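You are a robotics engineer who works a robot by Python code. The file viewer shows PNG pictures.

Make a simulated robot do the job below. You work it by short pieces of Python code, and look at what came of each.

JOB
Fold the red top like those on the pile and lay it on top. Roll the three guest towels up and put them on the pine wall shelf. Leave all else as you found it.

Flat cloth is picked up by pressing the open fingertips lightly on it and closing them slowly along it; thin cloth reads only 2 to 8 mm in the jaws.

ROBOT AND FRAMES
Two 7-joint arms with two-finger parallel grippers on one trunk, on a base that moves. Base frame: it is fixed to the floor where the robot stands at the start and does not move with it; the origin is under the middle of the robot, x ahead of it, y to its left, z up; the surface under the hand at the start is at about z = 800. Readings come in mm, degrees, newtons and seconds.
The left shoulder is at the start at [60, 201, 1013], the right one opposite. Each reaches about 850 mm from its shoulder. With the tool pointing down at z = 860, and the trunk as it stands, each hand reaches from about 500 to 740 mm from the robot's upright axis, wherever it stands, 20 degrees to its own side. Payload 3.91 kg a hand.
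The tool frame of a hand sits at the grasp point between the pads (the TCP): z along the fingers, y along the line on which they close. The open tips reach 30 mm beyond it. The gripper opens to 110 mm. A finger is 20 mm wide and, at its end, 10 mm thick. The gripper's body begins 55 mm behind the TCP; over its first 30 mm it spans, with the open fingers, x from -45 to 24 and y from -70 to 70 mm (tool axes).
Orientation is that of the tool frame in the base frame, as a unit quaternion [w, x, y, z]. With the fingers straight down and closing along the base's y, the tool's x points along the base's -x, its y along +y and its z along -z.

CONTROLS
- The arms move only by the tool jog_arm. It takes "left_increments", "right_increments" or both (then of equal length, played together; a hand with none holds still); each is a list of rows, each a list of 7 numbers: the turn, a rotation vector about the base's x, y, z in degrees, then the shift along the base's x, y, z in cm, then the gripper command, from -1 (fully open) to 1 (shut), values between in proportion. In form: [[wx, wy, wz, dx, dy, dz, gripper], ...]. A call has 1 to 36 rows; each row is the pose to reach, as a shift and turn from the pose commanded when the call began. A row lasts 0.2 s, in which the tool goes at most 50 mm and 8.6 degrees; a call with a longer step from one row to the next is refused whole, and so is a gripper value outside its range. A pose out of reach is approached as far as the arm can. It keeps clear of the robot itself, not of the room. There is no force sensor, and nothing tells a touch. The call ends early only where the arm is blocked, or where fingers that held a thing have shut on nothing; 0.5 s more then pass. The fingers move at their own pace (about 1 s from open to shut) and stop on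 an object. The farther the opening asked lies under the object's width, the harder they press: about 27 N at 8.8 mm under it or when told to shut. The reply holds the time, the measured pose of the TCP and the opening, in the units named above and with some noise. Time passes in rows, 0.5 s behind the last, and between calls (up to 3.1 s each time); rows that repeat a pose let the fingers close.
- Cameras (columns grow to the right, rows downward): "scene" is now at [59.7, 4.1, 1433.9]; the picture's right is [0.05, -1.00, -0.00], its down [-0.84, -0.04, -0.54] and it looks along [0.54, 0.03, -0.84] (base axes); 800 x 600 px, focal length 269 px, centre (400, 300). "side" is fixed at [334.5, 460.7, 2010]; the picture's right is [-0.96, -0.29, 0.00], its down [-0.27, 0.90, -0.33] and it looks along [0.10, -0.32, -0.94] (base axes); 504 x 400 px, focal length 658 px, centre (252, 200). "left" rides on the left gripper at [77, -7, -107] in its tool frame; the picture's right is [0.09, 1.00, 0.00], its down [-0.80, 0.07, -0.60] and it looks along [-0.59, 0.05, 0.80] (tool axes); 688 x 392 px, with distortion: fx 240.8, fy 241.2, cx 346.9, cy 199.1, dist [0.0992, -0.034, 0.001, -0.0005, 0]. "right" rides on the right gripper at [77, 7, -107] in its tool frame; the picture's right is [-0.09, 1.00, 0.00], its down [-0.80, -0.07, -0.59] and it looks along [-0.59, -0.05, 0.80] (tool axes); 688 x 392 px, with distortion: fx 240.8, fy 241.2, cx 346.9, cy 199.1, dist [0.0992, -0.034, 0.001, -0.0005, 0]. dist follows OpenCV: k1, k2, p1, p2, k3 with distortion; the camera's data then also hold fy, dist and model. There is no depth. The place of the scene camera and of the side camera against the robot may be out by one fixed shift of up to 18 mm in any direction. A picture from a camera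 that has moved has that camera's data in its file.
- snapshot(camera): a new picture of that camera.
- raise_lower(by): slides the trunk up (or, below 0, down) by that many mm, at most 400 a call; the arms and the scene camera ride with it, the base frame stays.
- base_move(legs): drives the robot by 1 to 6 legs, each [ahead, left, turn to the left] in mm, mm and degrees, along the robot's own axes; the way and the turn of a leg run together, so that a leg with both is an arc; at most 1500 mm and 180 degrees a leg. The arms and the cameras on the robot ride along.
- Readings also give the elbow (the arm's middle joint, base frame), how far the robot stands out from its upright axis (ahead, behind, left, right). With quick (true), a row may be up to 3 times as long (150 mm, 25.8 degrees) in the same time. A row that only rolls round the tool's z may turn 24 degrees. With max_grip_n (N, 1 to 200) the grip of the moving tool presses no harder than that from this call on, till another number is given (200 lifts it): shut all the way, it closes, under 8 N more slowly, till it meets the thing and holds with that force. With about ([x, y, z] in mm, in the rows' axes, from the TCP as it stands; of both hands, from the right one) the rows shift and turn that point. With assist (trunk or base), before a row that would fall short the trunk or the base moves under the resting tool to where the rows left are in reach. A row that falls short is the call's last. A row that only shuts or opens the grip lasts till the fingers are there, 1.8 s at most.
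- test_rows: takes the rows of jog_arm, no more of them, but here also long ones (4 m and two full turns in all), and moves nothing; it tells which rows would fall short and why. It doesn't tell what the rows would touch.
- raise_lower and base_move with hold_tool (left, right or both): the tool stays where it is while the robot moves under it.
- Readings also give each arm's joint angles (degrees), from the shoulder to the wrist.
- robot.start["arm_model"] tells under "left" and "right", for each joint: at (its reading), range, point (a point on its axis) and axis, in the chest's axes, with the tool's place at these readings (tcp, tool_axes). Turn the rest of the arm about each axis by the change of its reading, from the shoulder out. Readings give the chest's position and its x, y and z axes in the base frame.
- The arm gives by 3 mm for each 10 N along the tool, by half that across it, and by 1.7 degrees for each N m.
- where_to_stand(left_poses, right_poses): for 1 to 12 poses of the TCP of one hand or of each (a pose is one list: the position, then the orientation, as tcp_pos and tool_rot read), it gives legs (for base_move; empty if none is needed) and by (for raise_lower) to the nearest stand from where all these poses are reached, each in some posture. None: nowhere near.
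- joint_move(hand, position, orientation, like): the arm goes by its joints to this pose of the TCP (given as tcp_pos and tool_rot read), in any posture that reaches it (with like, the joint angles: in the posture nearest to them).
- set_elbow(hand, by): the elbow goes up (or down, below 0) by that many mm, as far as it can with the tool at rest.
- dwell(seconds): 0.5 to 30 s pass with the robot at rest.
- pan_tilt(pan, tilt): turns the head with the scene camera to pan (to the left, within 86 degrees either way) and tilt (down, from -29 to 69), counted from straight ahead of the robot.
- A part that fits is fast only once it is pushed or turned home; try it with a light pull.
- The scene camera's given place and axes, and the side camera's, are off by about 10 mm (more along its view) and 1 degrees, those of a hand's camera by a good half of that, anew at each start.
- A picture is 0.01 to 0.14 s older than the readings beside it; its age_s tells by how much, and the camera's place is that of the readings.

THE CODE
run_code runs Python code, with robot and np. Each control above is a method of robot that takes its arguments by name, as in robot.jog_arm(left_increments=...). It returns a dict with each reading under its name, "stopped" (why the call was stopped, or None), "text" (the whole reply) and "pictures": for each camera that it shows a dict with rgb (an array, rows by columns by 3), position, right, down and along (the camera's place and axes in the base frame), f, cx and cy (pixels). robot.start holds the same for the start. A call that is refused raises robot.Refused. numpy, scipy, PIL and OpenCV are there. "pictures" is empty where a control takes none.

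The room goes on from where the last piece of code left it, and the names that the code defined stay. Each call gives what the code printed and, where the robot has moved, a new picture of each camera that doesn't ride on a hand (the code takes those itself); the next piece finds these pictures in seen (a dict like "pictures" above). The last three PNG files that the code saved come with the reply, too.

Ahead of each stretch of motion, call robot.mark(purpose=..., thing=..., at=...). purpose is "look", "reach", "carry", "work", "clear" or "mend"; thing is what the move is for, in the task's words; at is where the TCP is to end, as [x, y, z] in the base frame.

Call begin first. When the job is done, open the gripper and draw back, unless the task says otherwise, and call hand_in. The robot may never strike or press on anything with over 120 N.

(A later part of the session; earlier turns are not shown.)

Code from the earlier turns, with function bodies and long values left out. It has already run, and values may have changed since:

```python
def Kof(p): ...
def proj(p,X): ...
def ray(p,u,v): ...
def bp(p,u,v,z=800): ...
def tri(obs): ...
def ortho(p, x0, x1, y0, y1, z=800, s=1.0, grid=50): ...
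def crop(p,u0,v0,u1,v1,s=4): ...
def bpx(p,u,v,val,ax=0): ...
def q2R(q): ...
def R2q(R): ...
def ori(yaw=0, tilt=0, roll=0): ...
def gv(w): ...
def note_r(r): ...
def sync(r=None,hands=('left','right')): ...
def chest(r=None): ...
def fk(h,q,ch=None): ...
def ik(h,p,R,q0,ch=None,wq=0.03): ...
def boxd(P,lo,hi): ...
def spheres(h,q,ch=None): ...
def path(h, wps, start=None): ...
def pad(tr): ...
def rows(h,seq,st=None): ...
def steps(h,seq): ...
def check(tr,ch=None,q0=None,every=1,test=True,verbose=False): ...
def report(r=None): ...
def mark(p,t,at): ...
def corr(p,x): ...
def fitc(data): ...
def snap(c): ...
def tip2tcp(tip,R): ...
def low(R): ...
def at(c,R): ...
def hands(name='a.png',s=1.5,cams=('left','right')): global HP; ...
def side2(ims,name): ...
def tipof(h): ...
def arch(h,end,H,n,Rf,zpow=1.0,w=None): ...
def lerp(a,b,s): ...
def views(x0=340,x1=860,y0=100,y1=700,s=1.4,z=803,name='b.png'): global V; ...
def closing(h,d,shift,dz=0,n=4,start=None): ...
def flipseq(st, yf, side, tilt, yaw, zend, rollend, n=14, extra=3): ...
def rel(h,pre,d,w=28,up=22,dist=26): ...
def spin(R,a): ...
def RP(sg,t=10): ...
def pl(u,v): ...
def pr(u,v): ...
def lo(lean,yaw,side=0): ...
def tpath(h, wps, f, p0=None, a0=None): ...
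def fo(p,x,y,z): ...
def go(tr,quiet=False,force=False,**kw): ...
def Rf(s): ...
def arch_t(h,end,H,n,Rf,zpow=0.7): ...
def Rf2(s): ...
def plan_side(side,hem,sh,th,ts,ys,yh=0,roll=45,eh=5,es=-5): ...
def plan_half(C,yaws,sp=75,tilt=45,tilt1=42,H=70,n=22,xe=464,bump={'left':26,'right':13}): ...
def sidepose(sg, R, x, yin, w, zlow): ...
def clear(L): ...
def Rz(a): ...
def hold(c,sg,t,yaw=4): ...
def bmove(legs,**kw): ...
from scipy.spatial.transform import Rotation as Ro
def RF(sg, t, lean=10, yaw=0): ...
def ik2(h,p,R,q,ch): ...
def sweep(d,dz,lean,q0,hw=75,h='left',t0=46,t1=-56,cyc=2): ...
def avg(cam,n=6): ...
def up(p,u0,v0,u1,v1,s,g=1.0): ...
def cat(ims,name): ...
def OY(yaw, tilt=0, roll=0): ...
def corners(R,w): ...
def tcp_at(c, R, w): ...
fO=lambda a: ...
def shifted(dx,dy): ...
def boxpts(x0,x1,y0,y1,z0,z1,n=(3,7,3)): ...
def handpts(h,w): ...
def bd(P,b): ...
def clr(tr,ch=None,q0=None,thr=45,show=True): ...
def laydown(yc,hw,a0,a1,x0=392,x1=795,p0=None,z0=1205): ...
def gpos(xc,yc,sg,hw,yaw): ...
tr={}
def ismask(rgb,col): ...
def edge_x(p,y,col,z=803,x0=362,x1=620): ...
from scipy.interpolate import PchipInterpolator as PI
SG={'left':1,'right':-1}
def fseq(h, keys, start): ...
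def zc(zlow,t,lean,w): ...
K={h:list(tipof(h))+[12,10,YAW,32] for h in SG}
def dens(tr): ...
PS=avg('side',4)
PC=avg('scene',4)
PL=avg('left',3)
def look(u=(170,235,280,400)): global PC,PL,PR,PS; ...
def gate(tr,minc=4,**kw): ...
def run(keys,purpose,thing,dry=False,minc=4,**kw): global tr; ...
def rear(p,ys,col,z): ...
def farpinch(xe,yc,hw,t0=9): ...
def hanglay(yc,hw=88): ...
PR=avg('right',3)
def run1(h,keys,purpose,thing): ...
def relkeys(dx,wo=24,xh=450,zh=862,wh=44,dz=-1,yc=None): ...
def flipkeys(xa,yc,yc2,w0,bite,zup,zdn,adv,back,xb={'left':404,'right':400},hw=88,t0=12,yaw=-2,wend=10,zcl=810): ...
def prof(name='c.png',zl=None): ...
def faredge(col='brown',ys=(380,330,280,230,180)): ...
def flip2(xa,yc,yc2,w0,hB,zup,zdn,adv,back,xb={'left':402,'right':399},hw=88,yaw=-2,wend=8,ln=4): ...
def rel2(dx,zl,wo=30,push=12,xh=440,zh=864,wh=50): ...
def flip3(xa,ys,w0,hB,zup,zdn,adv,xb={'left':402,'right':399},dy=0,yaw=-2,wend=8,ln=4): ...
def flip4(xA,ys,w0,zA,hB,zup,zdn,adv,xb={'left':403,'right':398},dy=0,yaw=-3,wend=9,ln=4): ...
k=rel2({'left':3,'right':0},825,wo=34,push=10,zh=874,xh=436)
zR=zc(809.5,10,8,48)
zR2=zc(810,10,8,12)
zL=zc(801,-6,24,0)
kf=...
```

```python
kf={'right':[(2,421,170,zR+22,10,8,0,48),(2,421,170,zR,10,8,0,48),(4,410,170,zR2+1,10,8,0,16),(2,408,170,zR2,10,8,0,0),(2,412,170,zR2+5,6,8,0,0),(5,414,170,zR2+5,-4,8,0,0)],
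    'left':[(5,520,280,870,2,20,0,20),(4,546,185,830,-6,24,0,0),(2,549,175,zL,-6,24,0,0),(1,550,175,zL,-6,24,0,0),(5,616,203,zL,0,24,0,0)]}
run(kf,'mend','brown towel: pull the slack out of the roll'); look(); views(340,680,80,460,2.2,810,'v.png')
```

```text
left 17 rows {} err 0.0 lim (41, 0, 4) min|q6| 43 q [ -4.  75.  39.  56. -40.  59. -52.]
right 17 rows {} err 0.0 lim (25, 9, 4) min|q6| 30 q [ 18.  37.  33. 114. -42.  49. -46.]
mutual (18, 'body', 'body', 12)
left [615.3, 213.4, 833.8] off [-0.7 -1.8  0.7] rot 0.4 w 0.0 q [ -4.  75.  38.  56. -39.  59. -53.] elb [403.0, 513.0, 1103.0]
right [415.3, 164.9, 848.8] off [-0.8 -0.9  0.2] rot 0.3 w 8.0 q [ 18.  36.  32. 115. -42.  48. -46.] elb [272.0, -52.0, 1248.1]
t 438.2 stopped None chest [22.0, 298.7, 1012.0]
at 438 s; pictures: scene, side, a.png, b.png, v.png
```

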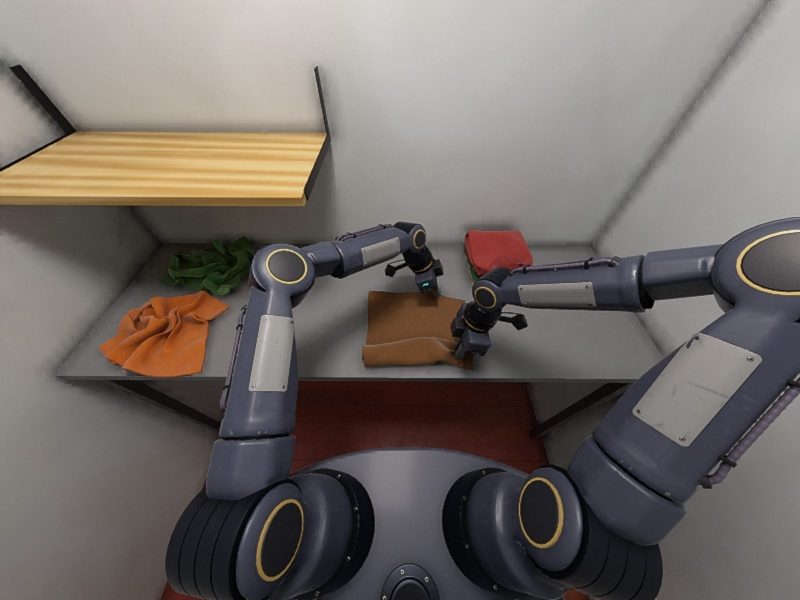

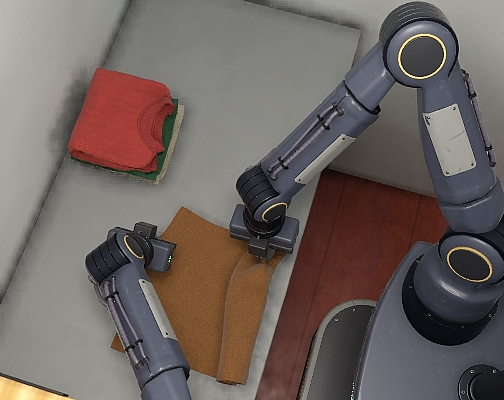

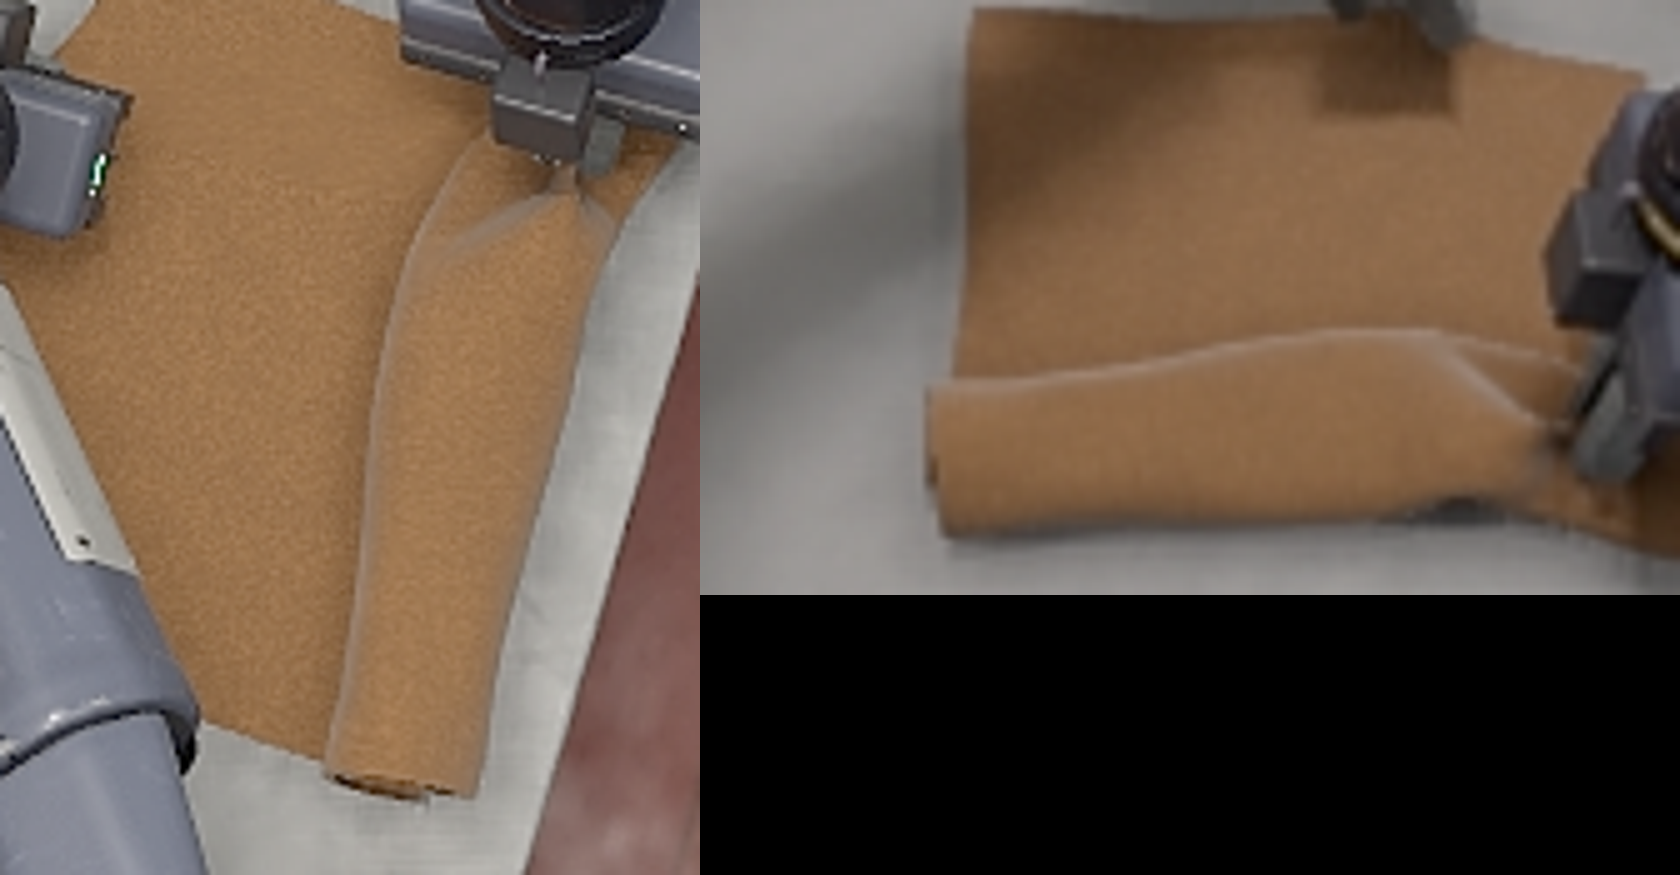

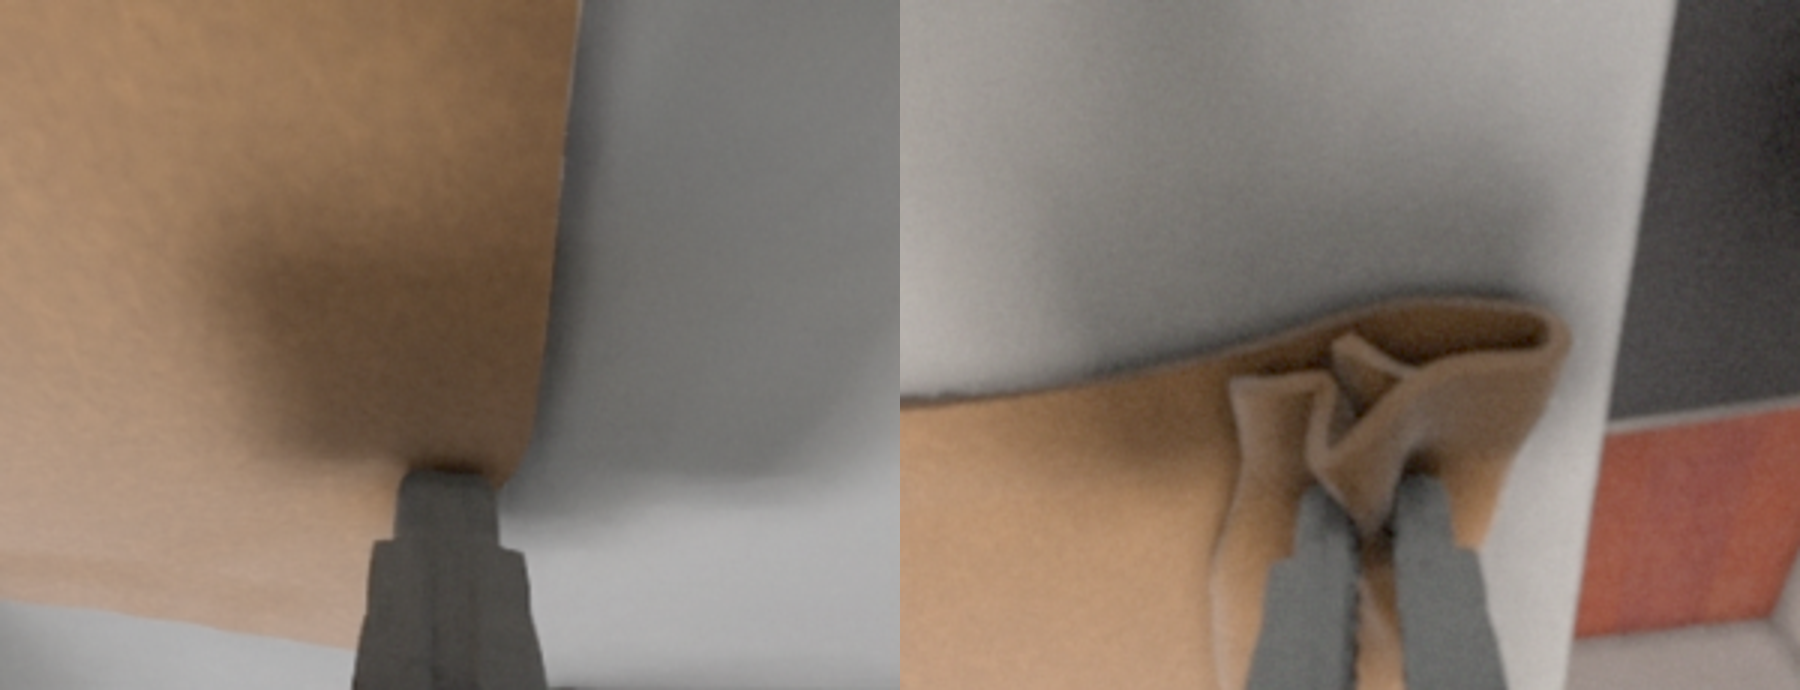

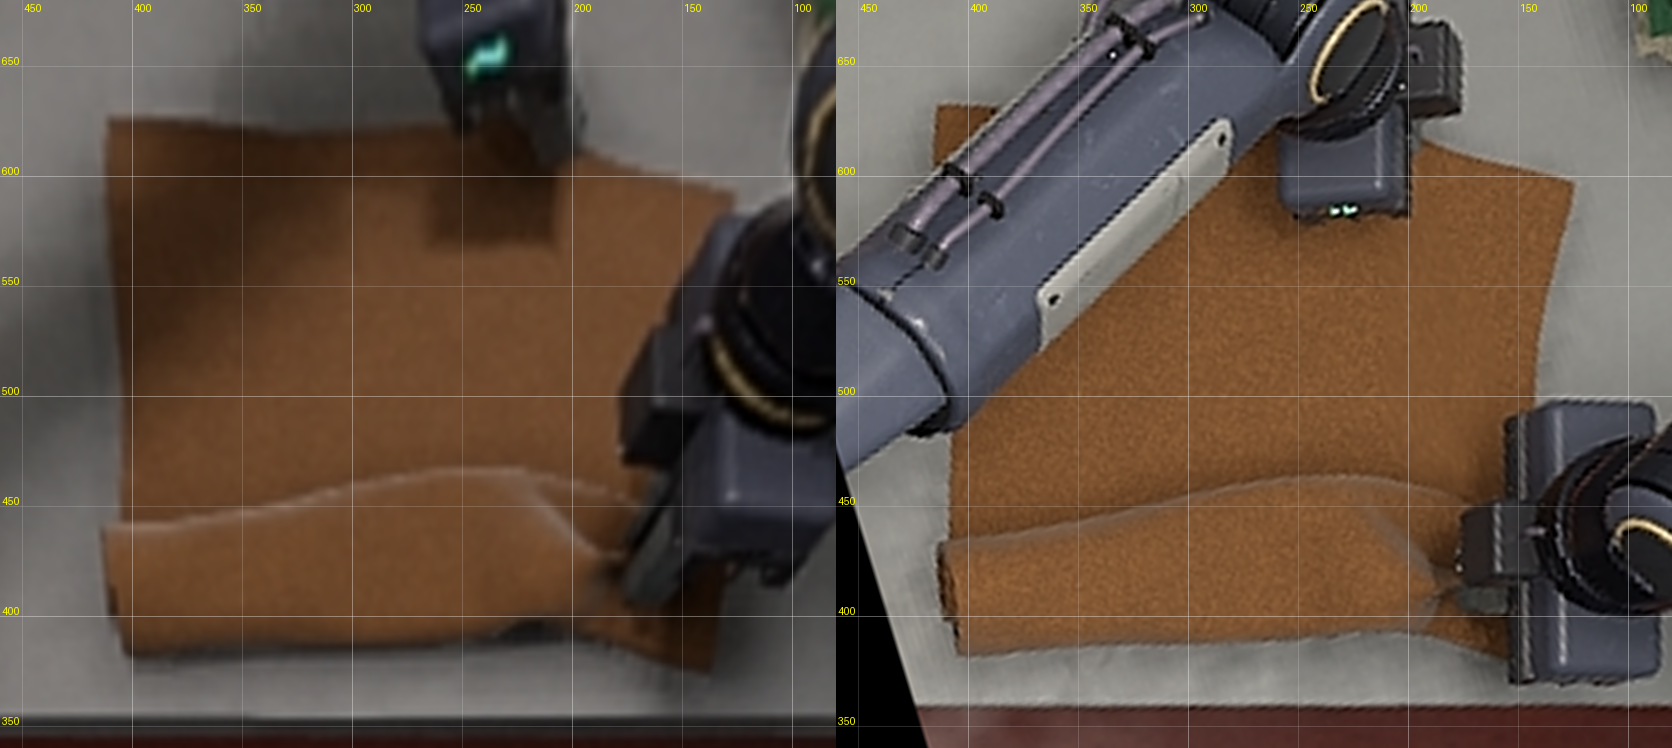

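```python
def RS(sg,lean,sp,yaw=0):
    # closing along x and camera outward/down at sp=0; sp>0 rolls the towel forward (top moves +x); yaw>0 points the fingers ahead
    R=Ro.from_rotvec([0,0,np.radians(yaw)*sg])*RF(sg,0,lean)
    return R*Ro.from_rotvec([0,0,-np.radians(sp)*sg])
print(np.round(RS(1,90,90).as_matrix(),2))
def spinsim(h,d,hw,q0,dz=0,lean1=68,zs=865,yaw=0,show=True,sp0=0):
    sg=SG[h]; ch=(np.array([0,0,1012.+dz]),np.eye(3)); q=np.array(q0,float); log=[]
    for ln in np.linspace(8,48,8):
        R=RS(sg,ln,0,yaw*ln/48); q,e,f=ik2(h,tip2tcp(np.array([d,hw*sg,810.]),R),R,q,ch); log.append(('lean',round(ln),q.round(),round(e,1),f[2][3].round()))
    for u in np.linspace(0,1,4)[1:]:
        R=RS(sg,48+(lean1-48)*u,0,yaw); q,e,f=ik2(h,tip2tcp(np.array([d,hw*sg,810+(zs-810)*u]),R),R,q,ch)
    log.append(('lift',0,q.round(),round(e,1),f[2][3].round())); smax=0
    for sp in range(10,420,10):
        R=RS(sg,lean1,sp,yaw); q2,e,f=ik2(h,tip2tcp(np.array([d,hw*sg,zs]),R),R,q,ch)
        if e>2: break
        q=q2; smax=sp
        if sp%60==0 or abs(q[6])>171.5: log.append(('spin',sp,q.round(),round(e,1),f[2][3].round()))
    if show:
        for l in log[3::2] if False else [log[3],log[7]]+log[8:16]: print('  ',*l)
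    return smax
for q0 in ([30,50,62,115,-72,56,-22],[40,70,85,110,-85,75,-20]):
  for d in (420,520):
    print('q0',q0,'d',d); print(spinsim('left',d,108,q0))
```

```text
[[-1.  0.  0.]
 [ 0.  0. -1.]
 [-0. -1. -0.]]
q0 [30, 50, 62, 115, -72, 56, -22] d 420
   lean 25 [ 47.  59.  66. 112. -62.  54. -40.] 0.0 [ 255.  460. 1105.]
   lean 48 [ 63.  73.  73. 110. -53.  52. -60.] 0.0 [ 205.  506. 1004.]
   lift 0 [ 71.  84.  83. 107. -41.  58. -71.] 0.0 [170. 511. 936.]
   spin 60 [ 68.  72.  71. 107. -23.  50. -26.] 0.0 [ 180.  517. 1011.]
   spin 120 [ 62.  60.  59. 107.  -3.  47.  17.] 0.0 [ 196.  502. 1080.]
   spin 180 [ 54.  52.  45. 107.  16.  49.  61.] 0.0 [ 215.  474. 1136.]
   spin 240 [ 44.  46.  30. 107.  30.  53. 109.] 0.0 [ 234.  440. 1176.]
   spin 300 [ 34.  43.  17. 107.  40.  58. 160.] 0.0 [ 249.  406. 1201.]
   spin 320 [ 19.  42.  -2. 107.  51.  65. 172.] 0.0 [ 270.  357. 1225.]
   spin 330 [ -4.  47. -34. 107.  67.  81. 172.] 0.0 [ 304.  262. 1236.]
330
q0 [30, 50, 62, 115, -72, 56, -22] d 520
   lean 25 [ 38.  67.  65.  90. -60.  64. -51.] 0.0 [ 303.  427. 1073.]
   lean 48 [ 51.  78.  74.  87. -51.  61. -67.] 0.0 [268. 465. 988.]
   lift 0 [ 56.  87.  83.  84. -40.  66. -75.] 0.0 [245. 472. 935.]
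   spin 60 [ 54.  77.  71.  84. -24.  60. -26.] 0.0 [251. 479. 992.]
   spin 120 [50. 68. 58. 84. -7. 57. 22.] 0.0 [ 260.  470. 1049.]
   spin 180 [43. 61. 45. 84. 10. 57. 70.] 0.0 [ 272.  449. 1098.]
   spin 240 [ 36.  56.  31.  84.  25.  60. 120.] 0.0 [ 285.  420. 1135.]
   spin 300 [ 27.  53.  16.  84.  37.  65. 172.] 0.0 [ 298.  385. 1164.]
   spin 310 [ 11.  52.  -9.  84.  55.  74. 172.] 0.0 [ 319.  320. 1192.]
   spin 320 [-17.  69. -60.  84.  90. 106. 172.] 0.7 [ 360.  153. 1157.]
320
q0 [40, 70, 85, 110, -85, 75, -20] d 420
   lean 25 [ 53.  78.  83. 112. -78.  75. -32.] 0.0 [258. 473. 990.]
   lean 48 [ 66.  91.  88. 110. -70.  69. -50.] 0.0 [196. 490. 903.]
   lift 0 [ 71.  99.  95. 107. -57.  71. -59.] 0.0 [167. 479. 852.]
   spin 60 [ 71.  88.  86. 107. -46.  61.  -7.] 0.0 [168. 505. 913.]
   spin 120 [ 69.  76.  75. 107. -30.  53.  40.] 0.0 [176. 517. 986.]
   spin 180 [ 64.  64.  63. 107. -10.  48.  83.] 0.0 [ 191.  509. 1059.]
   spin 240 [ 57.  54.  49. 107.  10.  48. 126.] 0.0 [ 209.  484. 1120.]
   spin 300 [ 47.  47.  35. 107.  26.  51. 172.] 0.0 [ 228.  451. 1165.]
   spin 310 [ 36.  43.  20. 107.  38.  56. 172.] 0.0 [ 246.  414. 1197.]
   spin 320 [ 19.  42.  -2. 107.  51.  65. 172.] 0.0 [ 270.  357. 1225.]
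330
q0 [40, 70, 85, 110, -85, 75, -20] d 520
   lean 25 [ 42.  81.  82.  90. -77.  79. -45.] 0.0 [305. 431. 984.]
   lean 48 [ 53.  92.  90.  87. -69.  74. -59.] 0.0 [263. 449. 908.]
   lift 0 [ 56.  99.  98.  84. -57.  76. -66.] 0.0 [244. 443. 867.]
   spin 60 [ 57.  91.  89.  84. -46.  69. -11.] 0.0 [244. 464. 909.]
   spin 120 [ 56.  82.  78.  84. -33.  63.  40.] 0.0 [247. 477. 962.]
   spin 180 [ 52.  73.  65.  84. -16.  58.  89.] 0.0 [ 255.  476. 1020.]
   spin 240 [ 47.  64.  52.  84.   2.  57. 136.] 0.0 [ 266.  461. 1074.]
   spin 290 [ 37.  57.  33.  84.  22.  59. 172.] 0.0 [ 283.  426. 1129.]
   spin 300 [ 27.  53.  16.  84.  37.  65. 172.] 0.0 [ 298.  385. 1164.]
   spin 310 [ 11.  52.  -9.  84.  55.  74. 172.] 0.0 [ 319.  320. 1192.]
320
at 438 s; pictures: none, as the robot has not moved
```

```python
def RG(sg,pitch,lean,yaw,sp):
    return RF(sg,pitch,lean,yaw)*Ro.from_rotvec([0,0,-np.radians(sp)*sg])
def gseq(h,keys,start):
    # keys: (n, x,y,z(tip centre), pitch, lean, yaw, spin, width)
    T=np.cumsum([0]+[k[0] for k in keys]); A=np.array([start]+[k[1:] for k in keys],float)
    t=np.arange(1,T[-1]+1); B=PI(T,A[:,:7])(t); W=np.interp(t,T,A[:,7]); out=[]
    for b,w in zip(B,W):
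        R=RG(SG[h],*b[3:7]); out.append((tip2tcp(b[:3],R),R,0. if w<12.5 else float(w)))
    return out,list(A[-1])
G={h:K[h][:6]+[0]+[K[h][6]] for h in SG}
def zg(zlow,lean,sp,w,pitch=0):
    R=RG(1,pitch,lean,0,sp); return zlow-(corners(R,w)[:,2].min()-R.apply([0,0,30.])[2])
def grun(keys,purpose,thing,dry=False,minc=4,quick=False):
    global tr
    tr={};Gn={}
    for h in keys: tr[h],Gn[h]=gseq(h,keys[h],G[h])
    st=[np.round(steps(h,tr[h]),1) for h in tr]
    if not quick: tr=dens(tr)
    elif max(s[1] for s in st)>24 or max(s[0] for s in st)>60: raise RuntimeError(f'too quick {st}')
    gate(tr,minc)
    if dry: print(st); return
    mark(purpose,thing,np.mean([tr[h][-1][0] for h in tr],0).round().tolist())
    go(tr,**({'quick':True} if quick else {})); G.update(Gn)
k={'right':[(2,414,170,821,-4,8,0,0,34),(2,414,166,856,-2,14,0,0,50),(6,414,150,862,0,48,0,0,84)],
   'left':[(2,612,206,832,0,24,0,0,0),(3,540,290,866,0,32,0,0,40),(5,410,398,862,0,48,0,0,76)]}
grun(k,'reach','brown towel: both ends of the roll'); look(); views(340,680,80,460,2.2,815,'v.png')
```

```text
right 10 rows {} err 0.0 lim (35, 5, 4) min|q6| 43 q [ 64.  44.  59. 114. -13.  46. -92.]
left 10 rows {} err 0.0 lim (35, 9, 4) min|q6| 41 q [ 58.  51.  64. 117. -26.  41. -74.]
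mutual (45, 'body', 'body', 2)
left [410.1, 419.7, 882.2] off [ 0.1 -0.6  0.1] rot 0.4 w 75.6 q [ 59.  51.  65. 118. -27.  41. -74.] elb [212.0, 786.0, 1135.0]
right [414.3, 127.3, 881.8] off [ 0.3 -0.4 -0.3] rot 0.3 w 83.6 q [ 64.  44.  59. 114. -12.  46. -92.] elb [188.0, -181.0, 1170.0]
t 441.0 stopped None chest [21.7, 299.1, 1011.8]
at 441 s; pictures: scene, side, a.png, b.png, v.png
```

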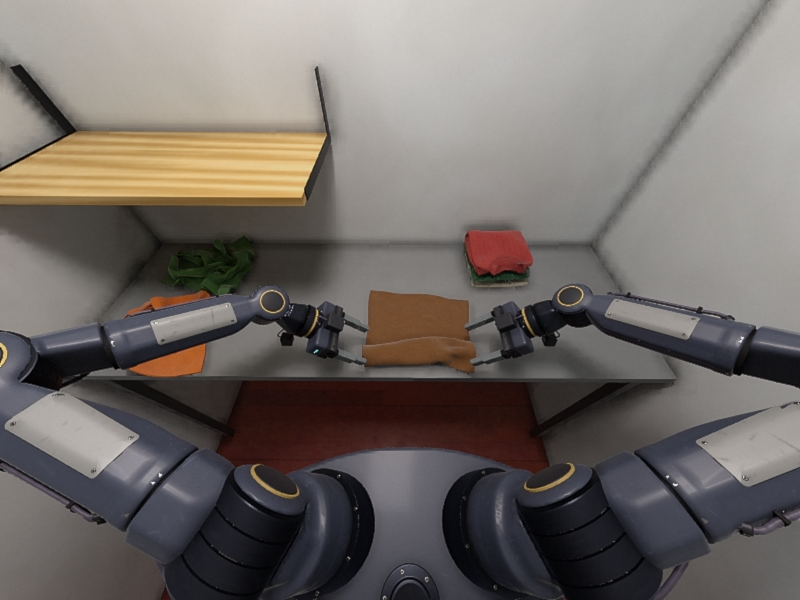

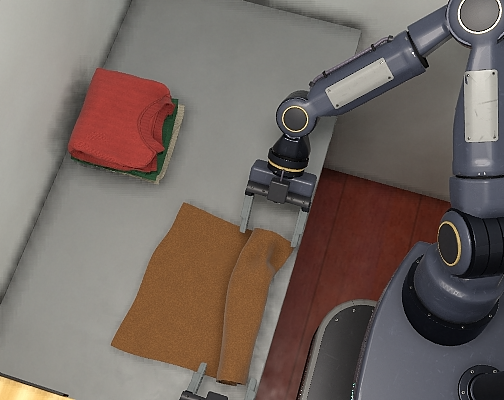

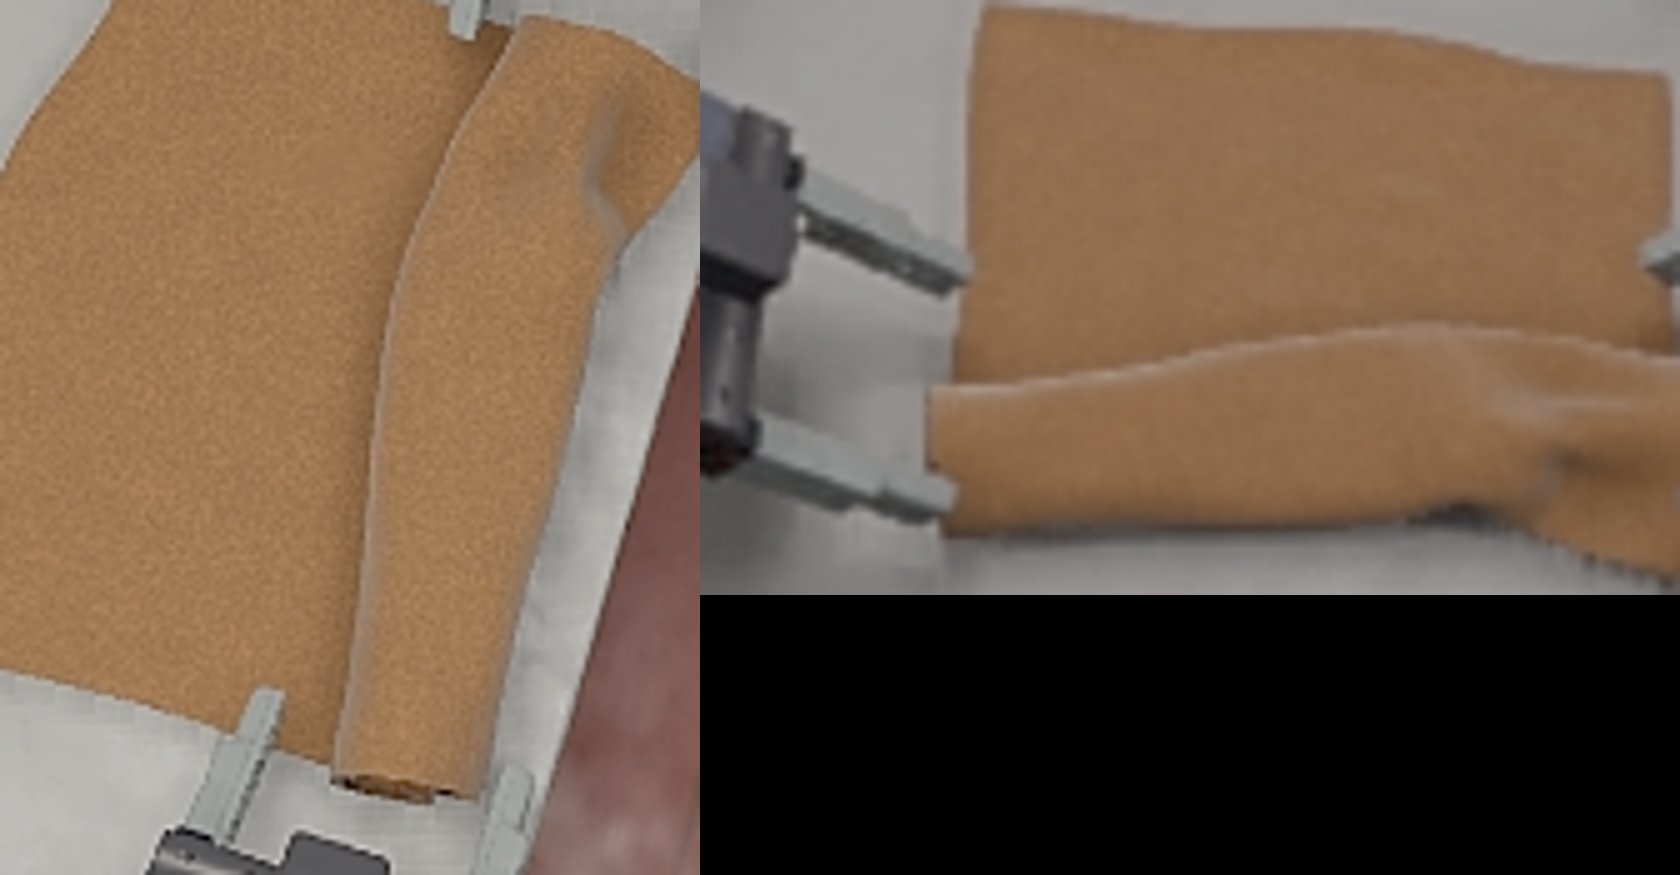

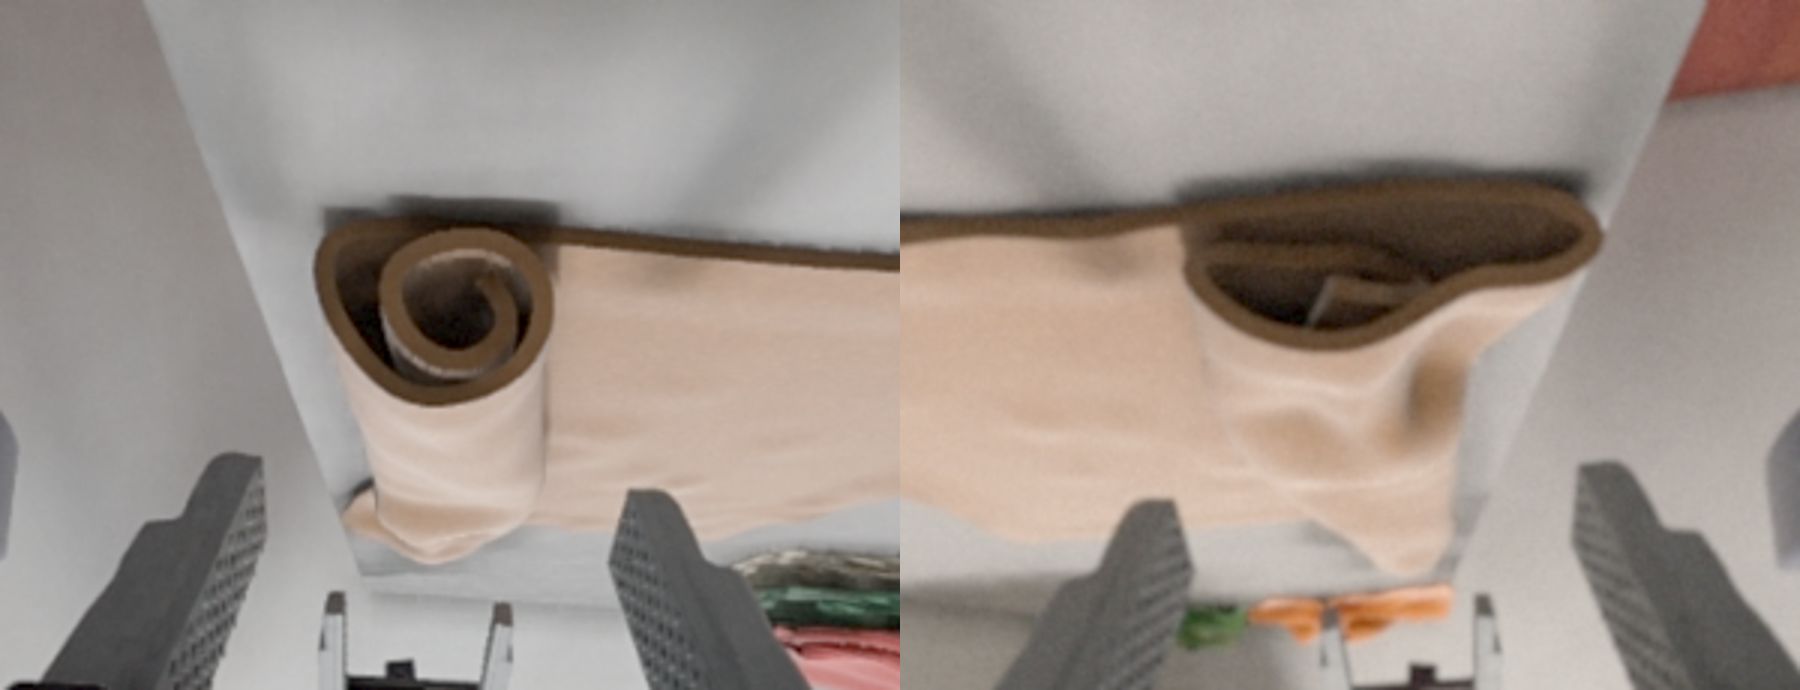

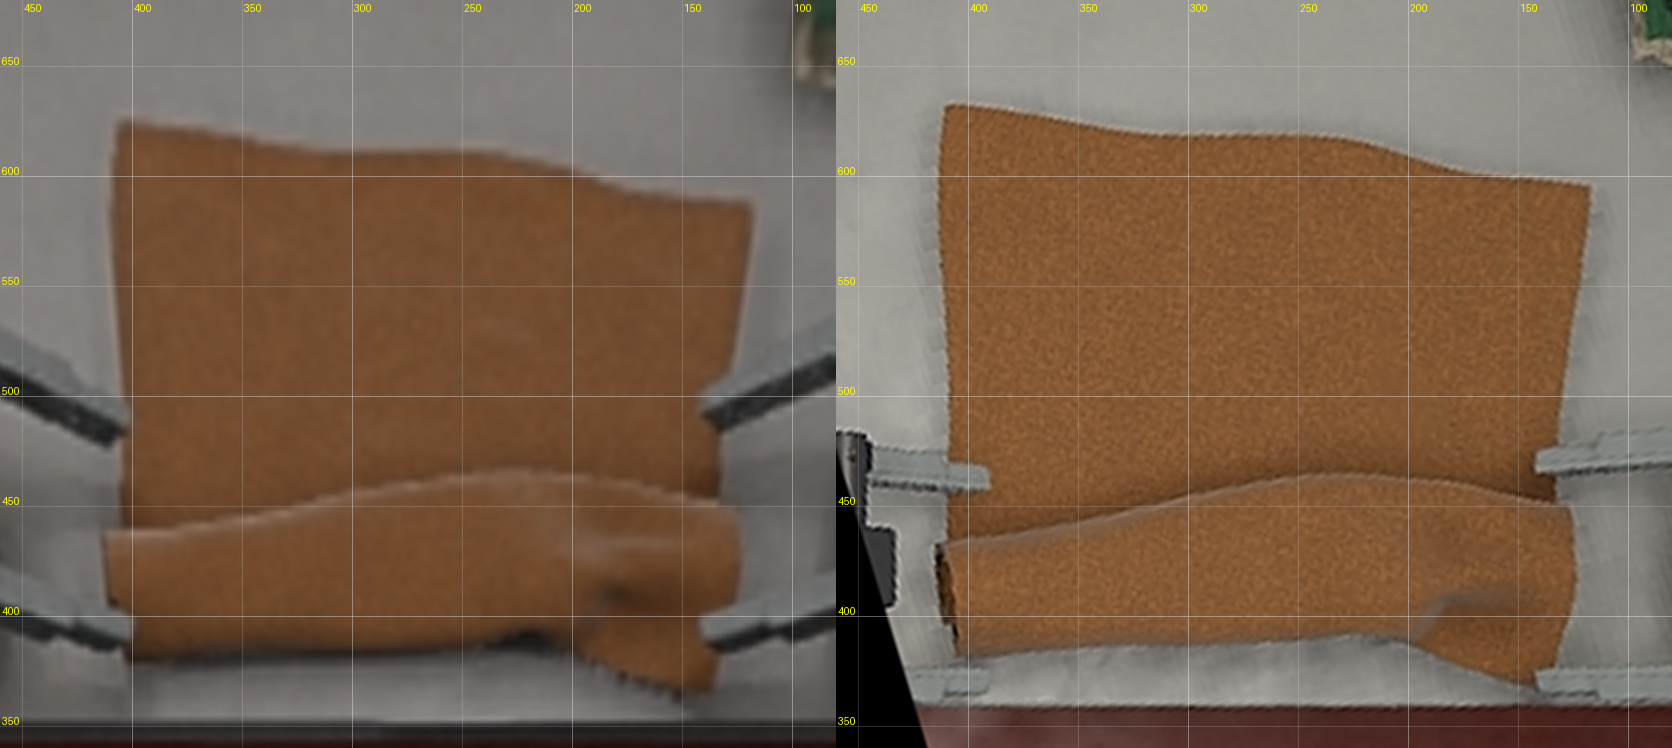

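```python
zz=zg(802.5,48,0,20)
k={'left':[(3,406,373,zz+14,0,48,0,0,68),(1,406,371,zz,0,48,0,0,68),(5,428,371,zz,0,48,0,0,20),(1,431,371,zz,0,48,0,0,0),(1,431,371,zz,0,48,0,0,0)],
   'right':[(3,410,166,zz+14,0,48,0,0,98),(1,410,168,zz,0,48,0,0,98),(5,438,168,zz,0,48,0,0,22),(1,441,168,zz,0,48,0,0,0),(1,441,168,zz,0,48,0,0,0)]}
def look2():
    global PS,PC,PL,PR
    PS=avg('side',3); PC=avg('scene',3); PL=avg('left',2); PR=avg('right',2)
    cat([up(PS,140,195,310,400,4,.7),up(PC,335,275,500,385,6,.7)],'a.png')
    cat([up(PL,200,30,500,260,3,.6),up(PR,190,30,490,260,3,.6)],'b.png')
grun(k,'reach','brown towel: both ends of the roll'); look2()
```

```text
left 11 rows {'table': (17, 'cam', 10)} err 0.0 lim (33, 1, 4) min|q6| 32 q [ 50.  59.  56. 113. -32.  35. -73.]
right 11 rows {'table': (17, 'cam', 10)} err 0.0 lim (36, 1, 4) min|q6| 38 q [ 55.  53.  51. 109. -17.  41. -92.]
mutual (233, 'fing', 'fing', 10)
left [431.3, 392.7, 830.2] off [ 0.3 -0.6  0.9] rot 0.3 w 11.8 q [ 50.  59.  56. 114. -32.  34. -73.] elb [260.0, 772.0, 1100.0]
right [440.9, 145.0, 830.0] off [-0.1 -0.7  0.7] rot 0.4 w 14.1 q [ 56.  52.  51. 110. -17.  41. -92.] elb [235.0, -180.0, 1129.0]
t 443.7 stopped None chest [21.4, 299.1, 1011.9]
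at 444 s; pictures: scene, side, a.png, b.png
```

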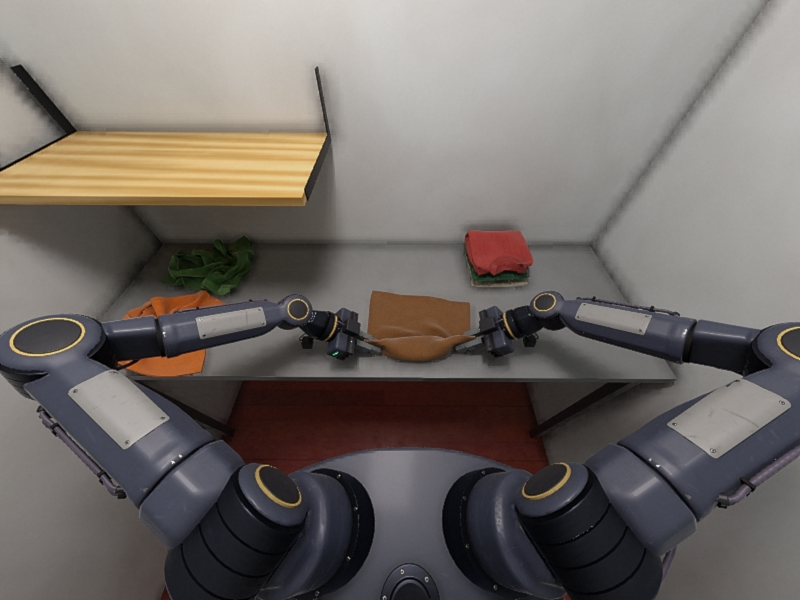

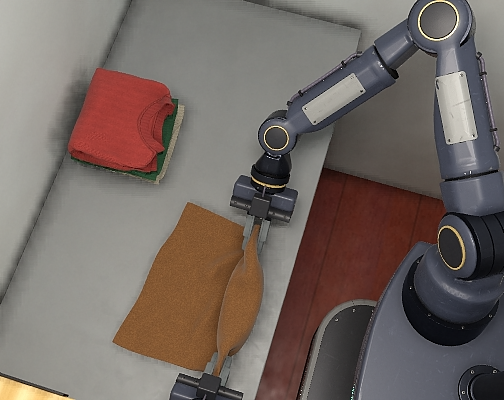

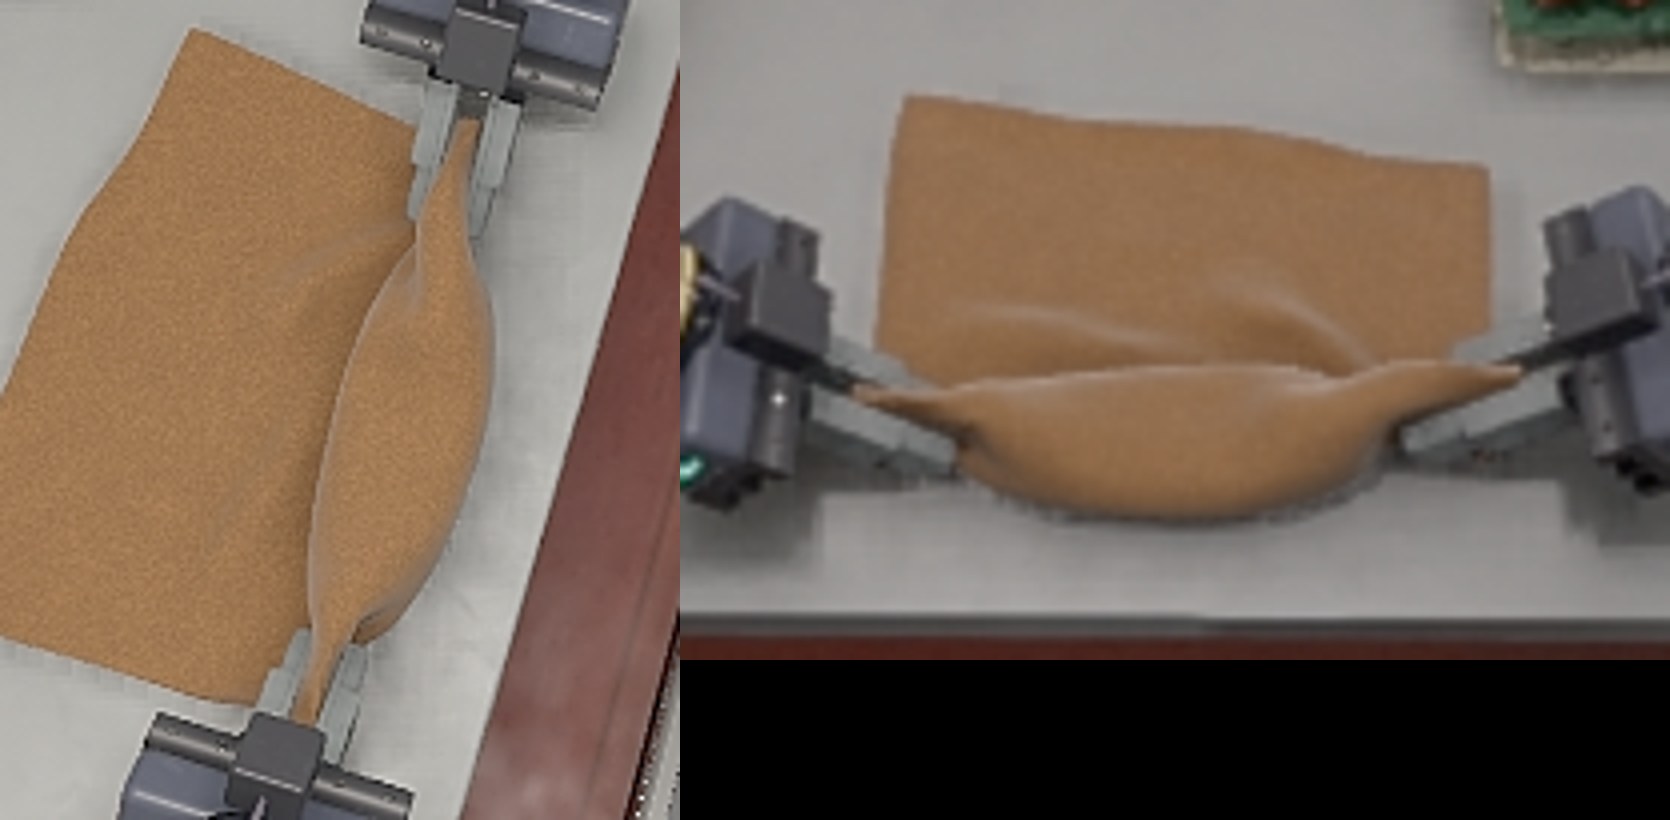

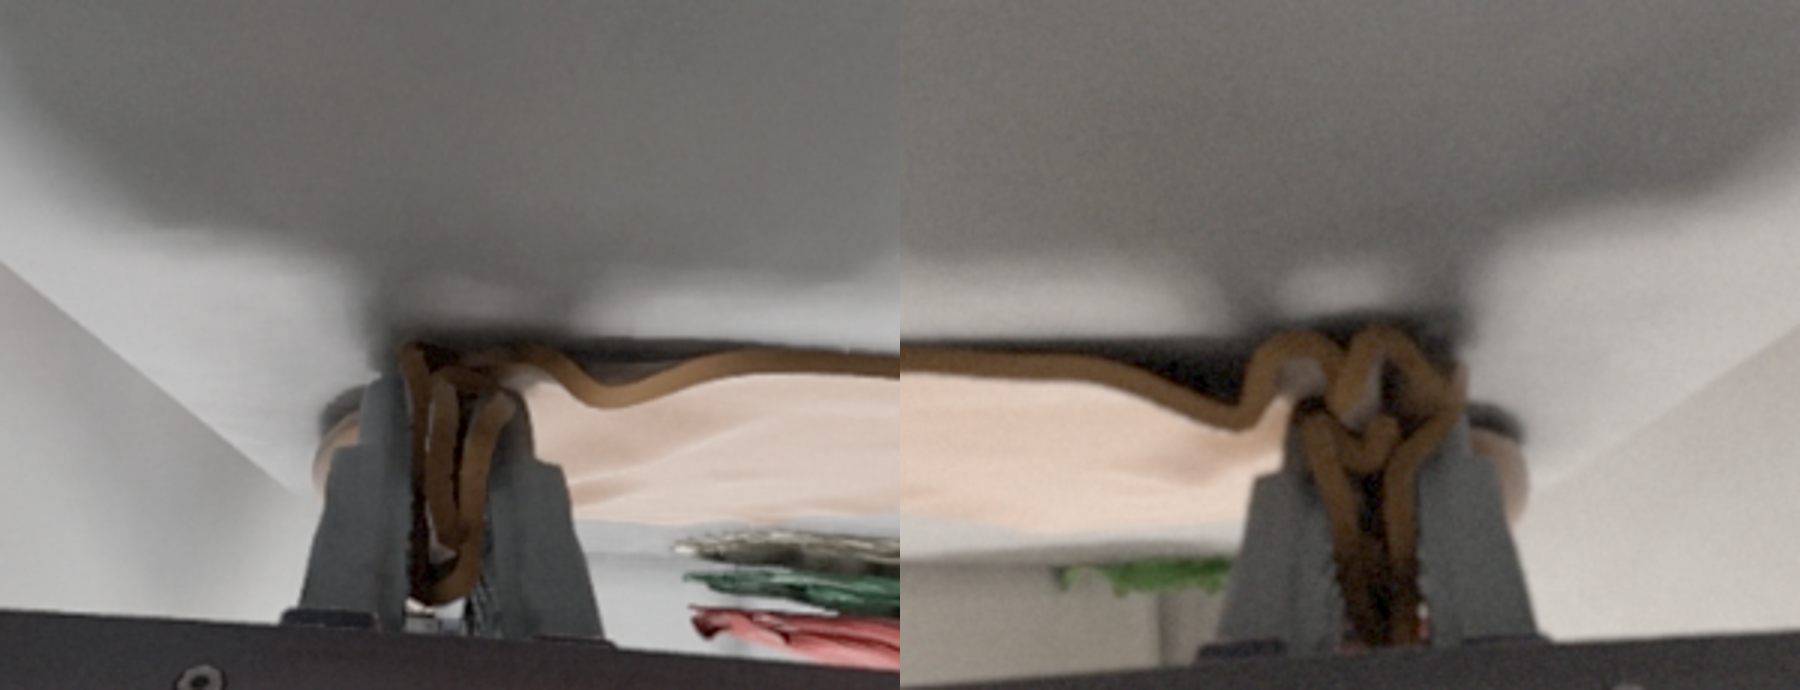

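```python
k={h:[(3,440,y,842,0,60,0,22,0),(8,448,y+2*SG[h],850,0,66,0,150,0)] for h,y in (('left',372),('right',167))}
grun(k,'work','brown towel: wind it up',quick=True); look2()
```

```text
left 11 rows {'table': (9, 'body', 9)} err 0.0 lim (40, 0, 4) min|q6| 37 q [ 41.  51.  35. 107.  26.  45.  24.]
right 11 rows {'table': (9, 'body', 9)} err 0.0 lim (44, 0, 4) min|q6| 43 q [ 43.  45.  25. 104.  30.  56.  16.]
mutual (236, 'fing', 'fing', 0)
left [447.8, 396.3, 862.4] off [-0.2 -5.1  0.2] rot 1.3 w 11.0 q [ 41.  51.  35. 107.  27.  45.  23.] elb [274.0, 738.0, 1152.0]
right [447.4, 142.2, 862.5] off [-0.6  4.6  0.3] rot 0.8 w 11.4 q [ 41.  45.  23. 104.  32.  57.  15.] elb [263.0, -130.0, 1182.0]
t 446.6 stopped None chest [22.1, 299.2, 1011.6]
at 447 s; pictures: scene, side, a.png, b.png
```

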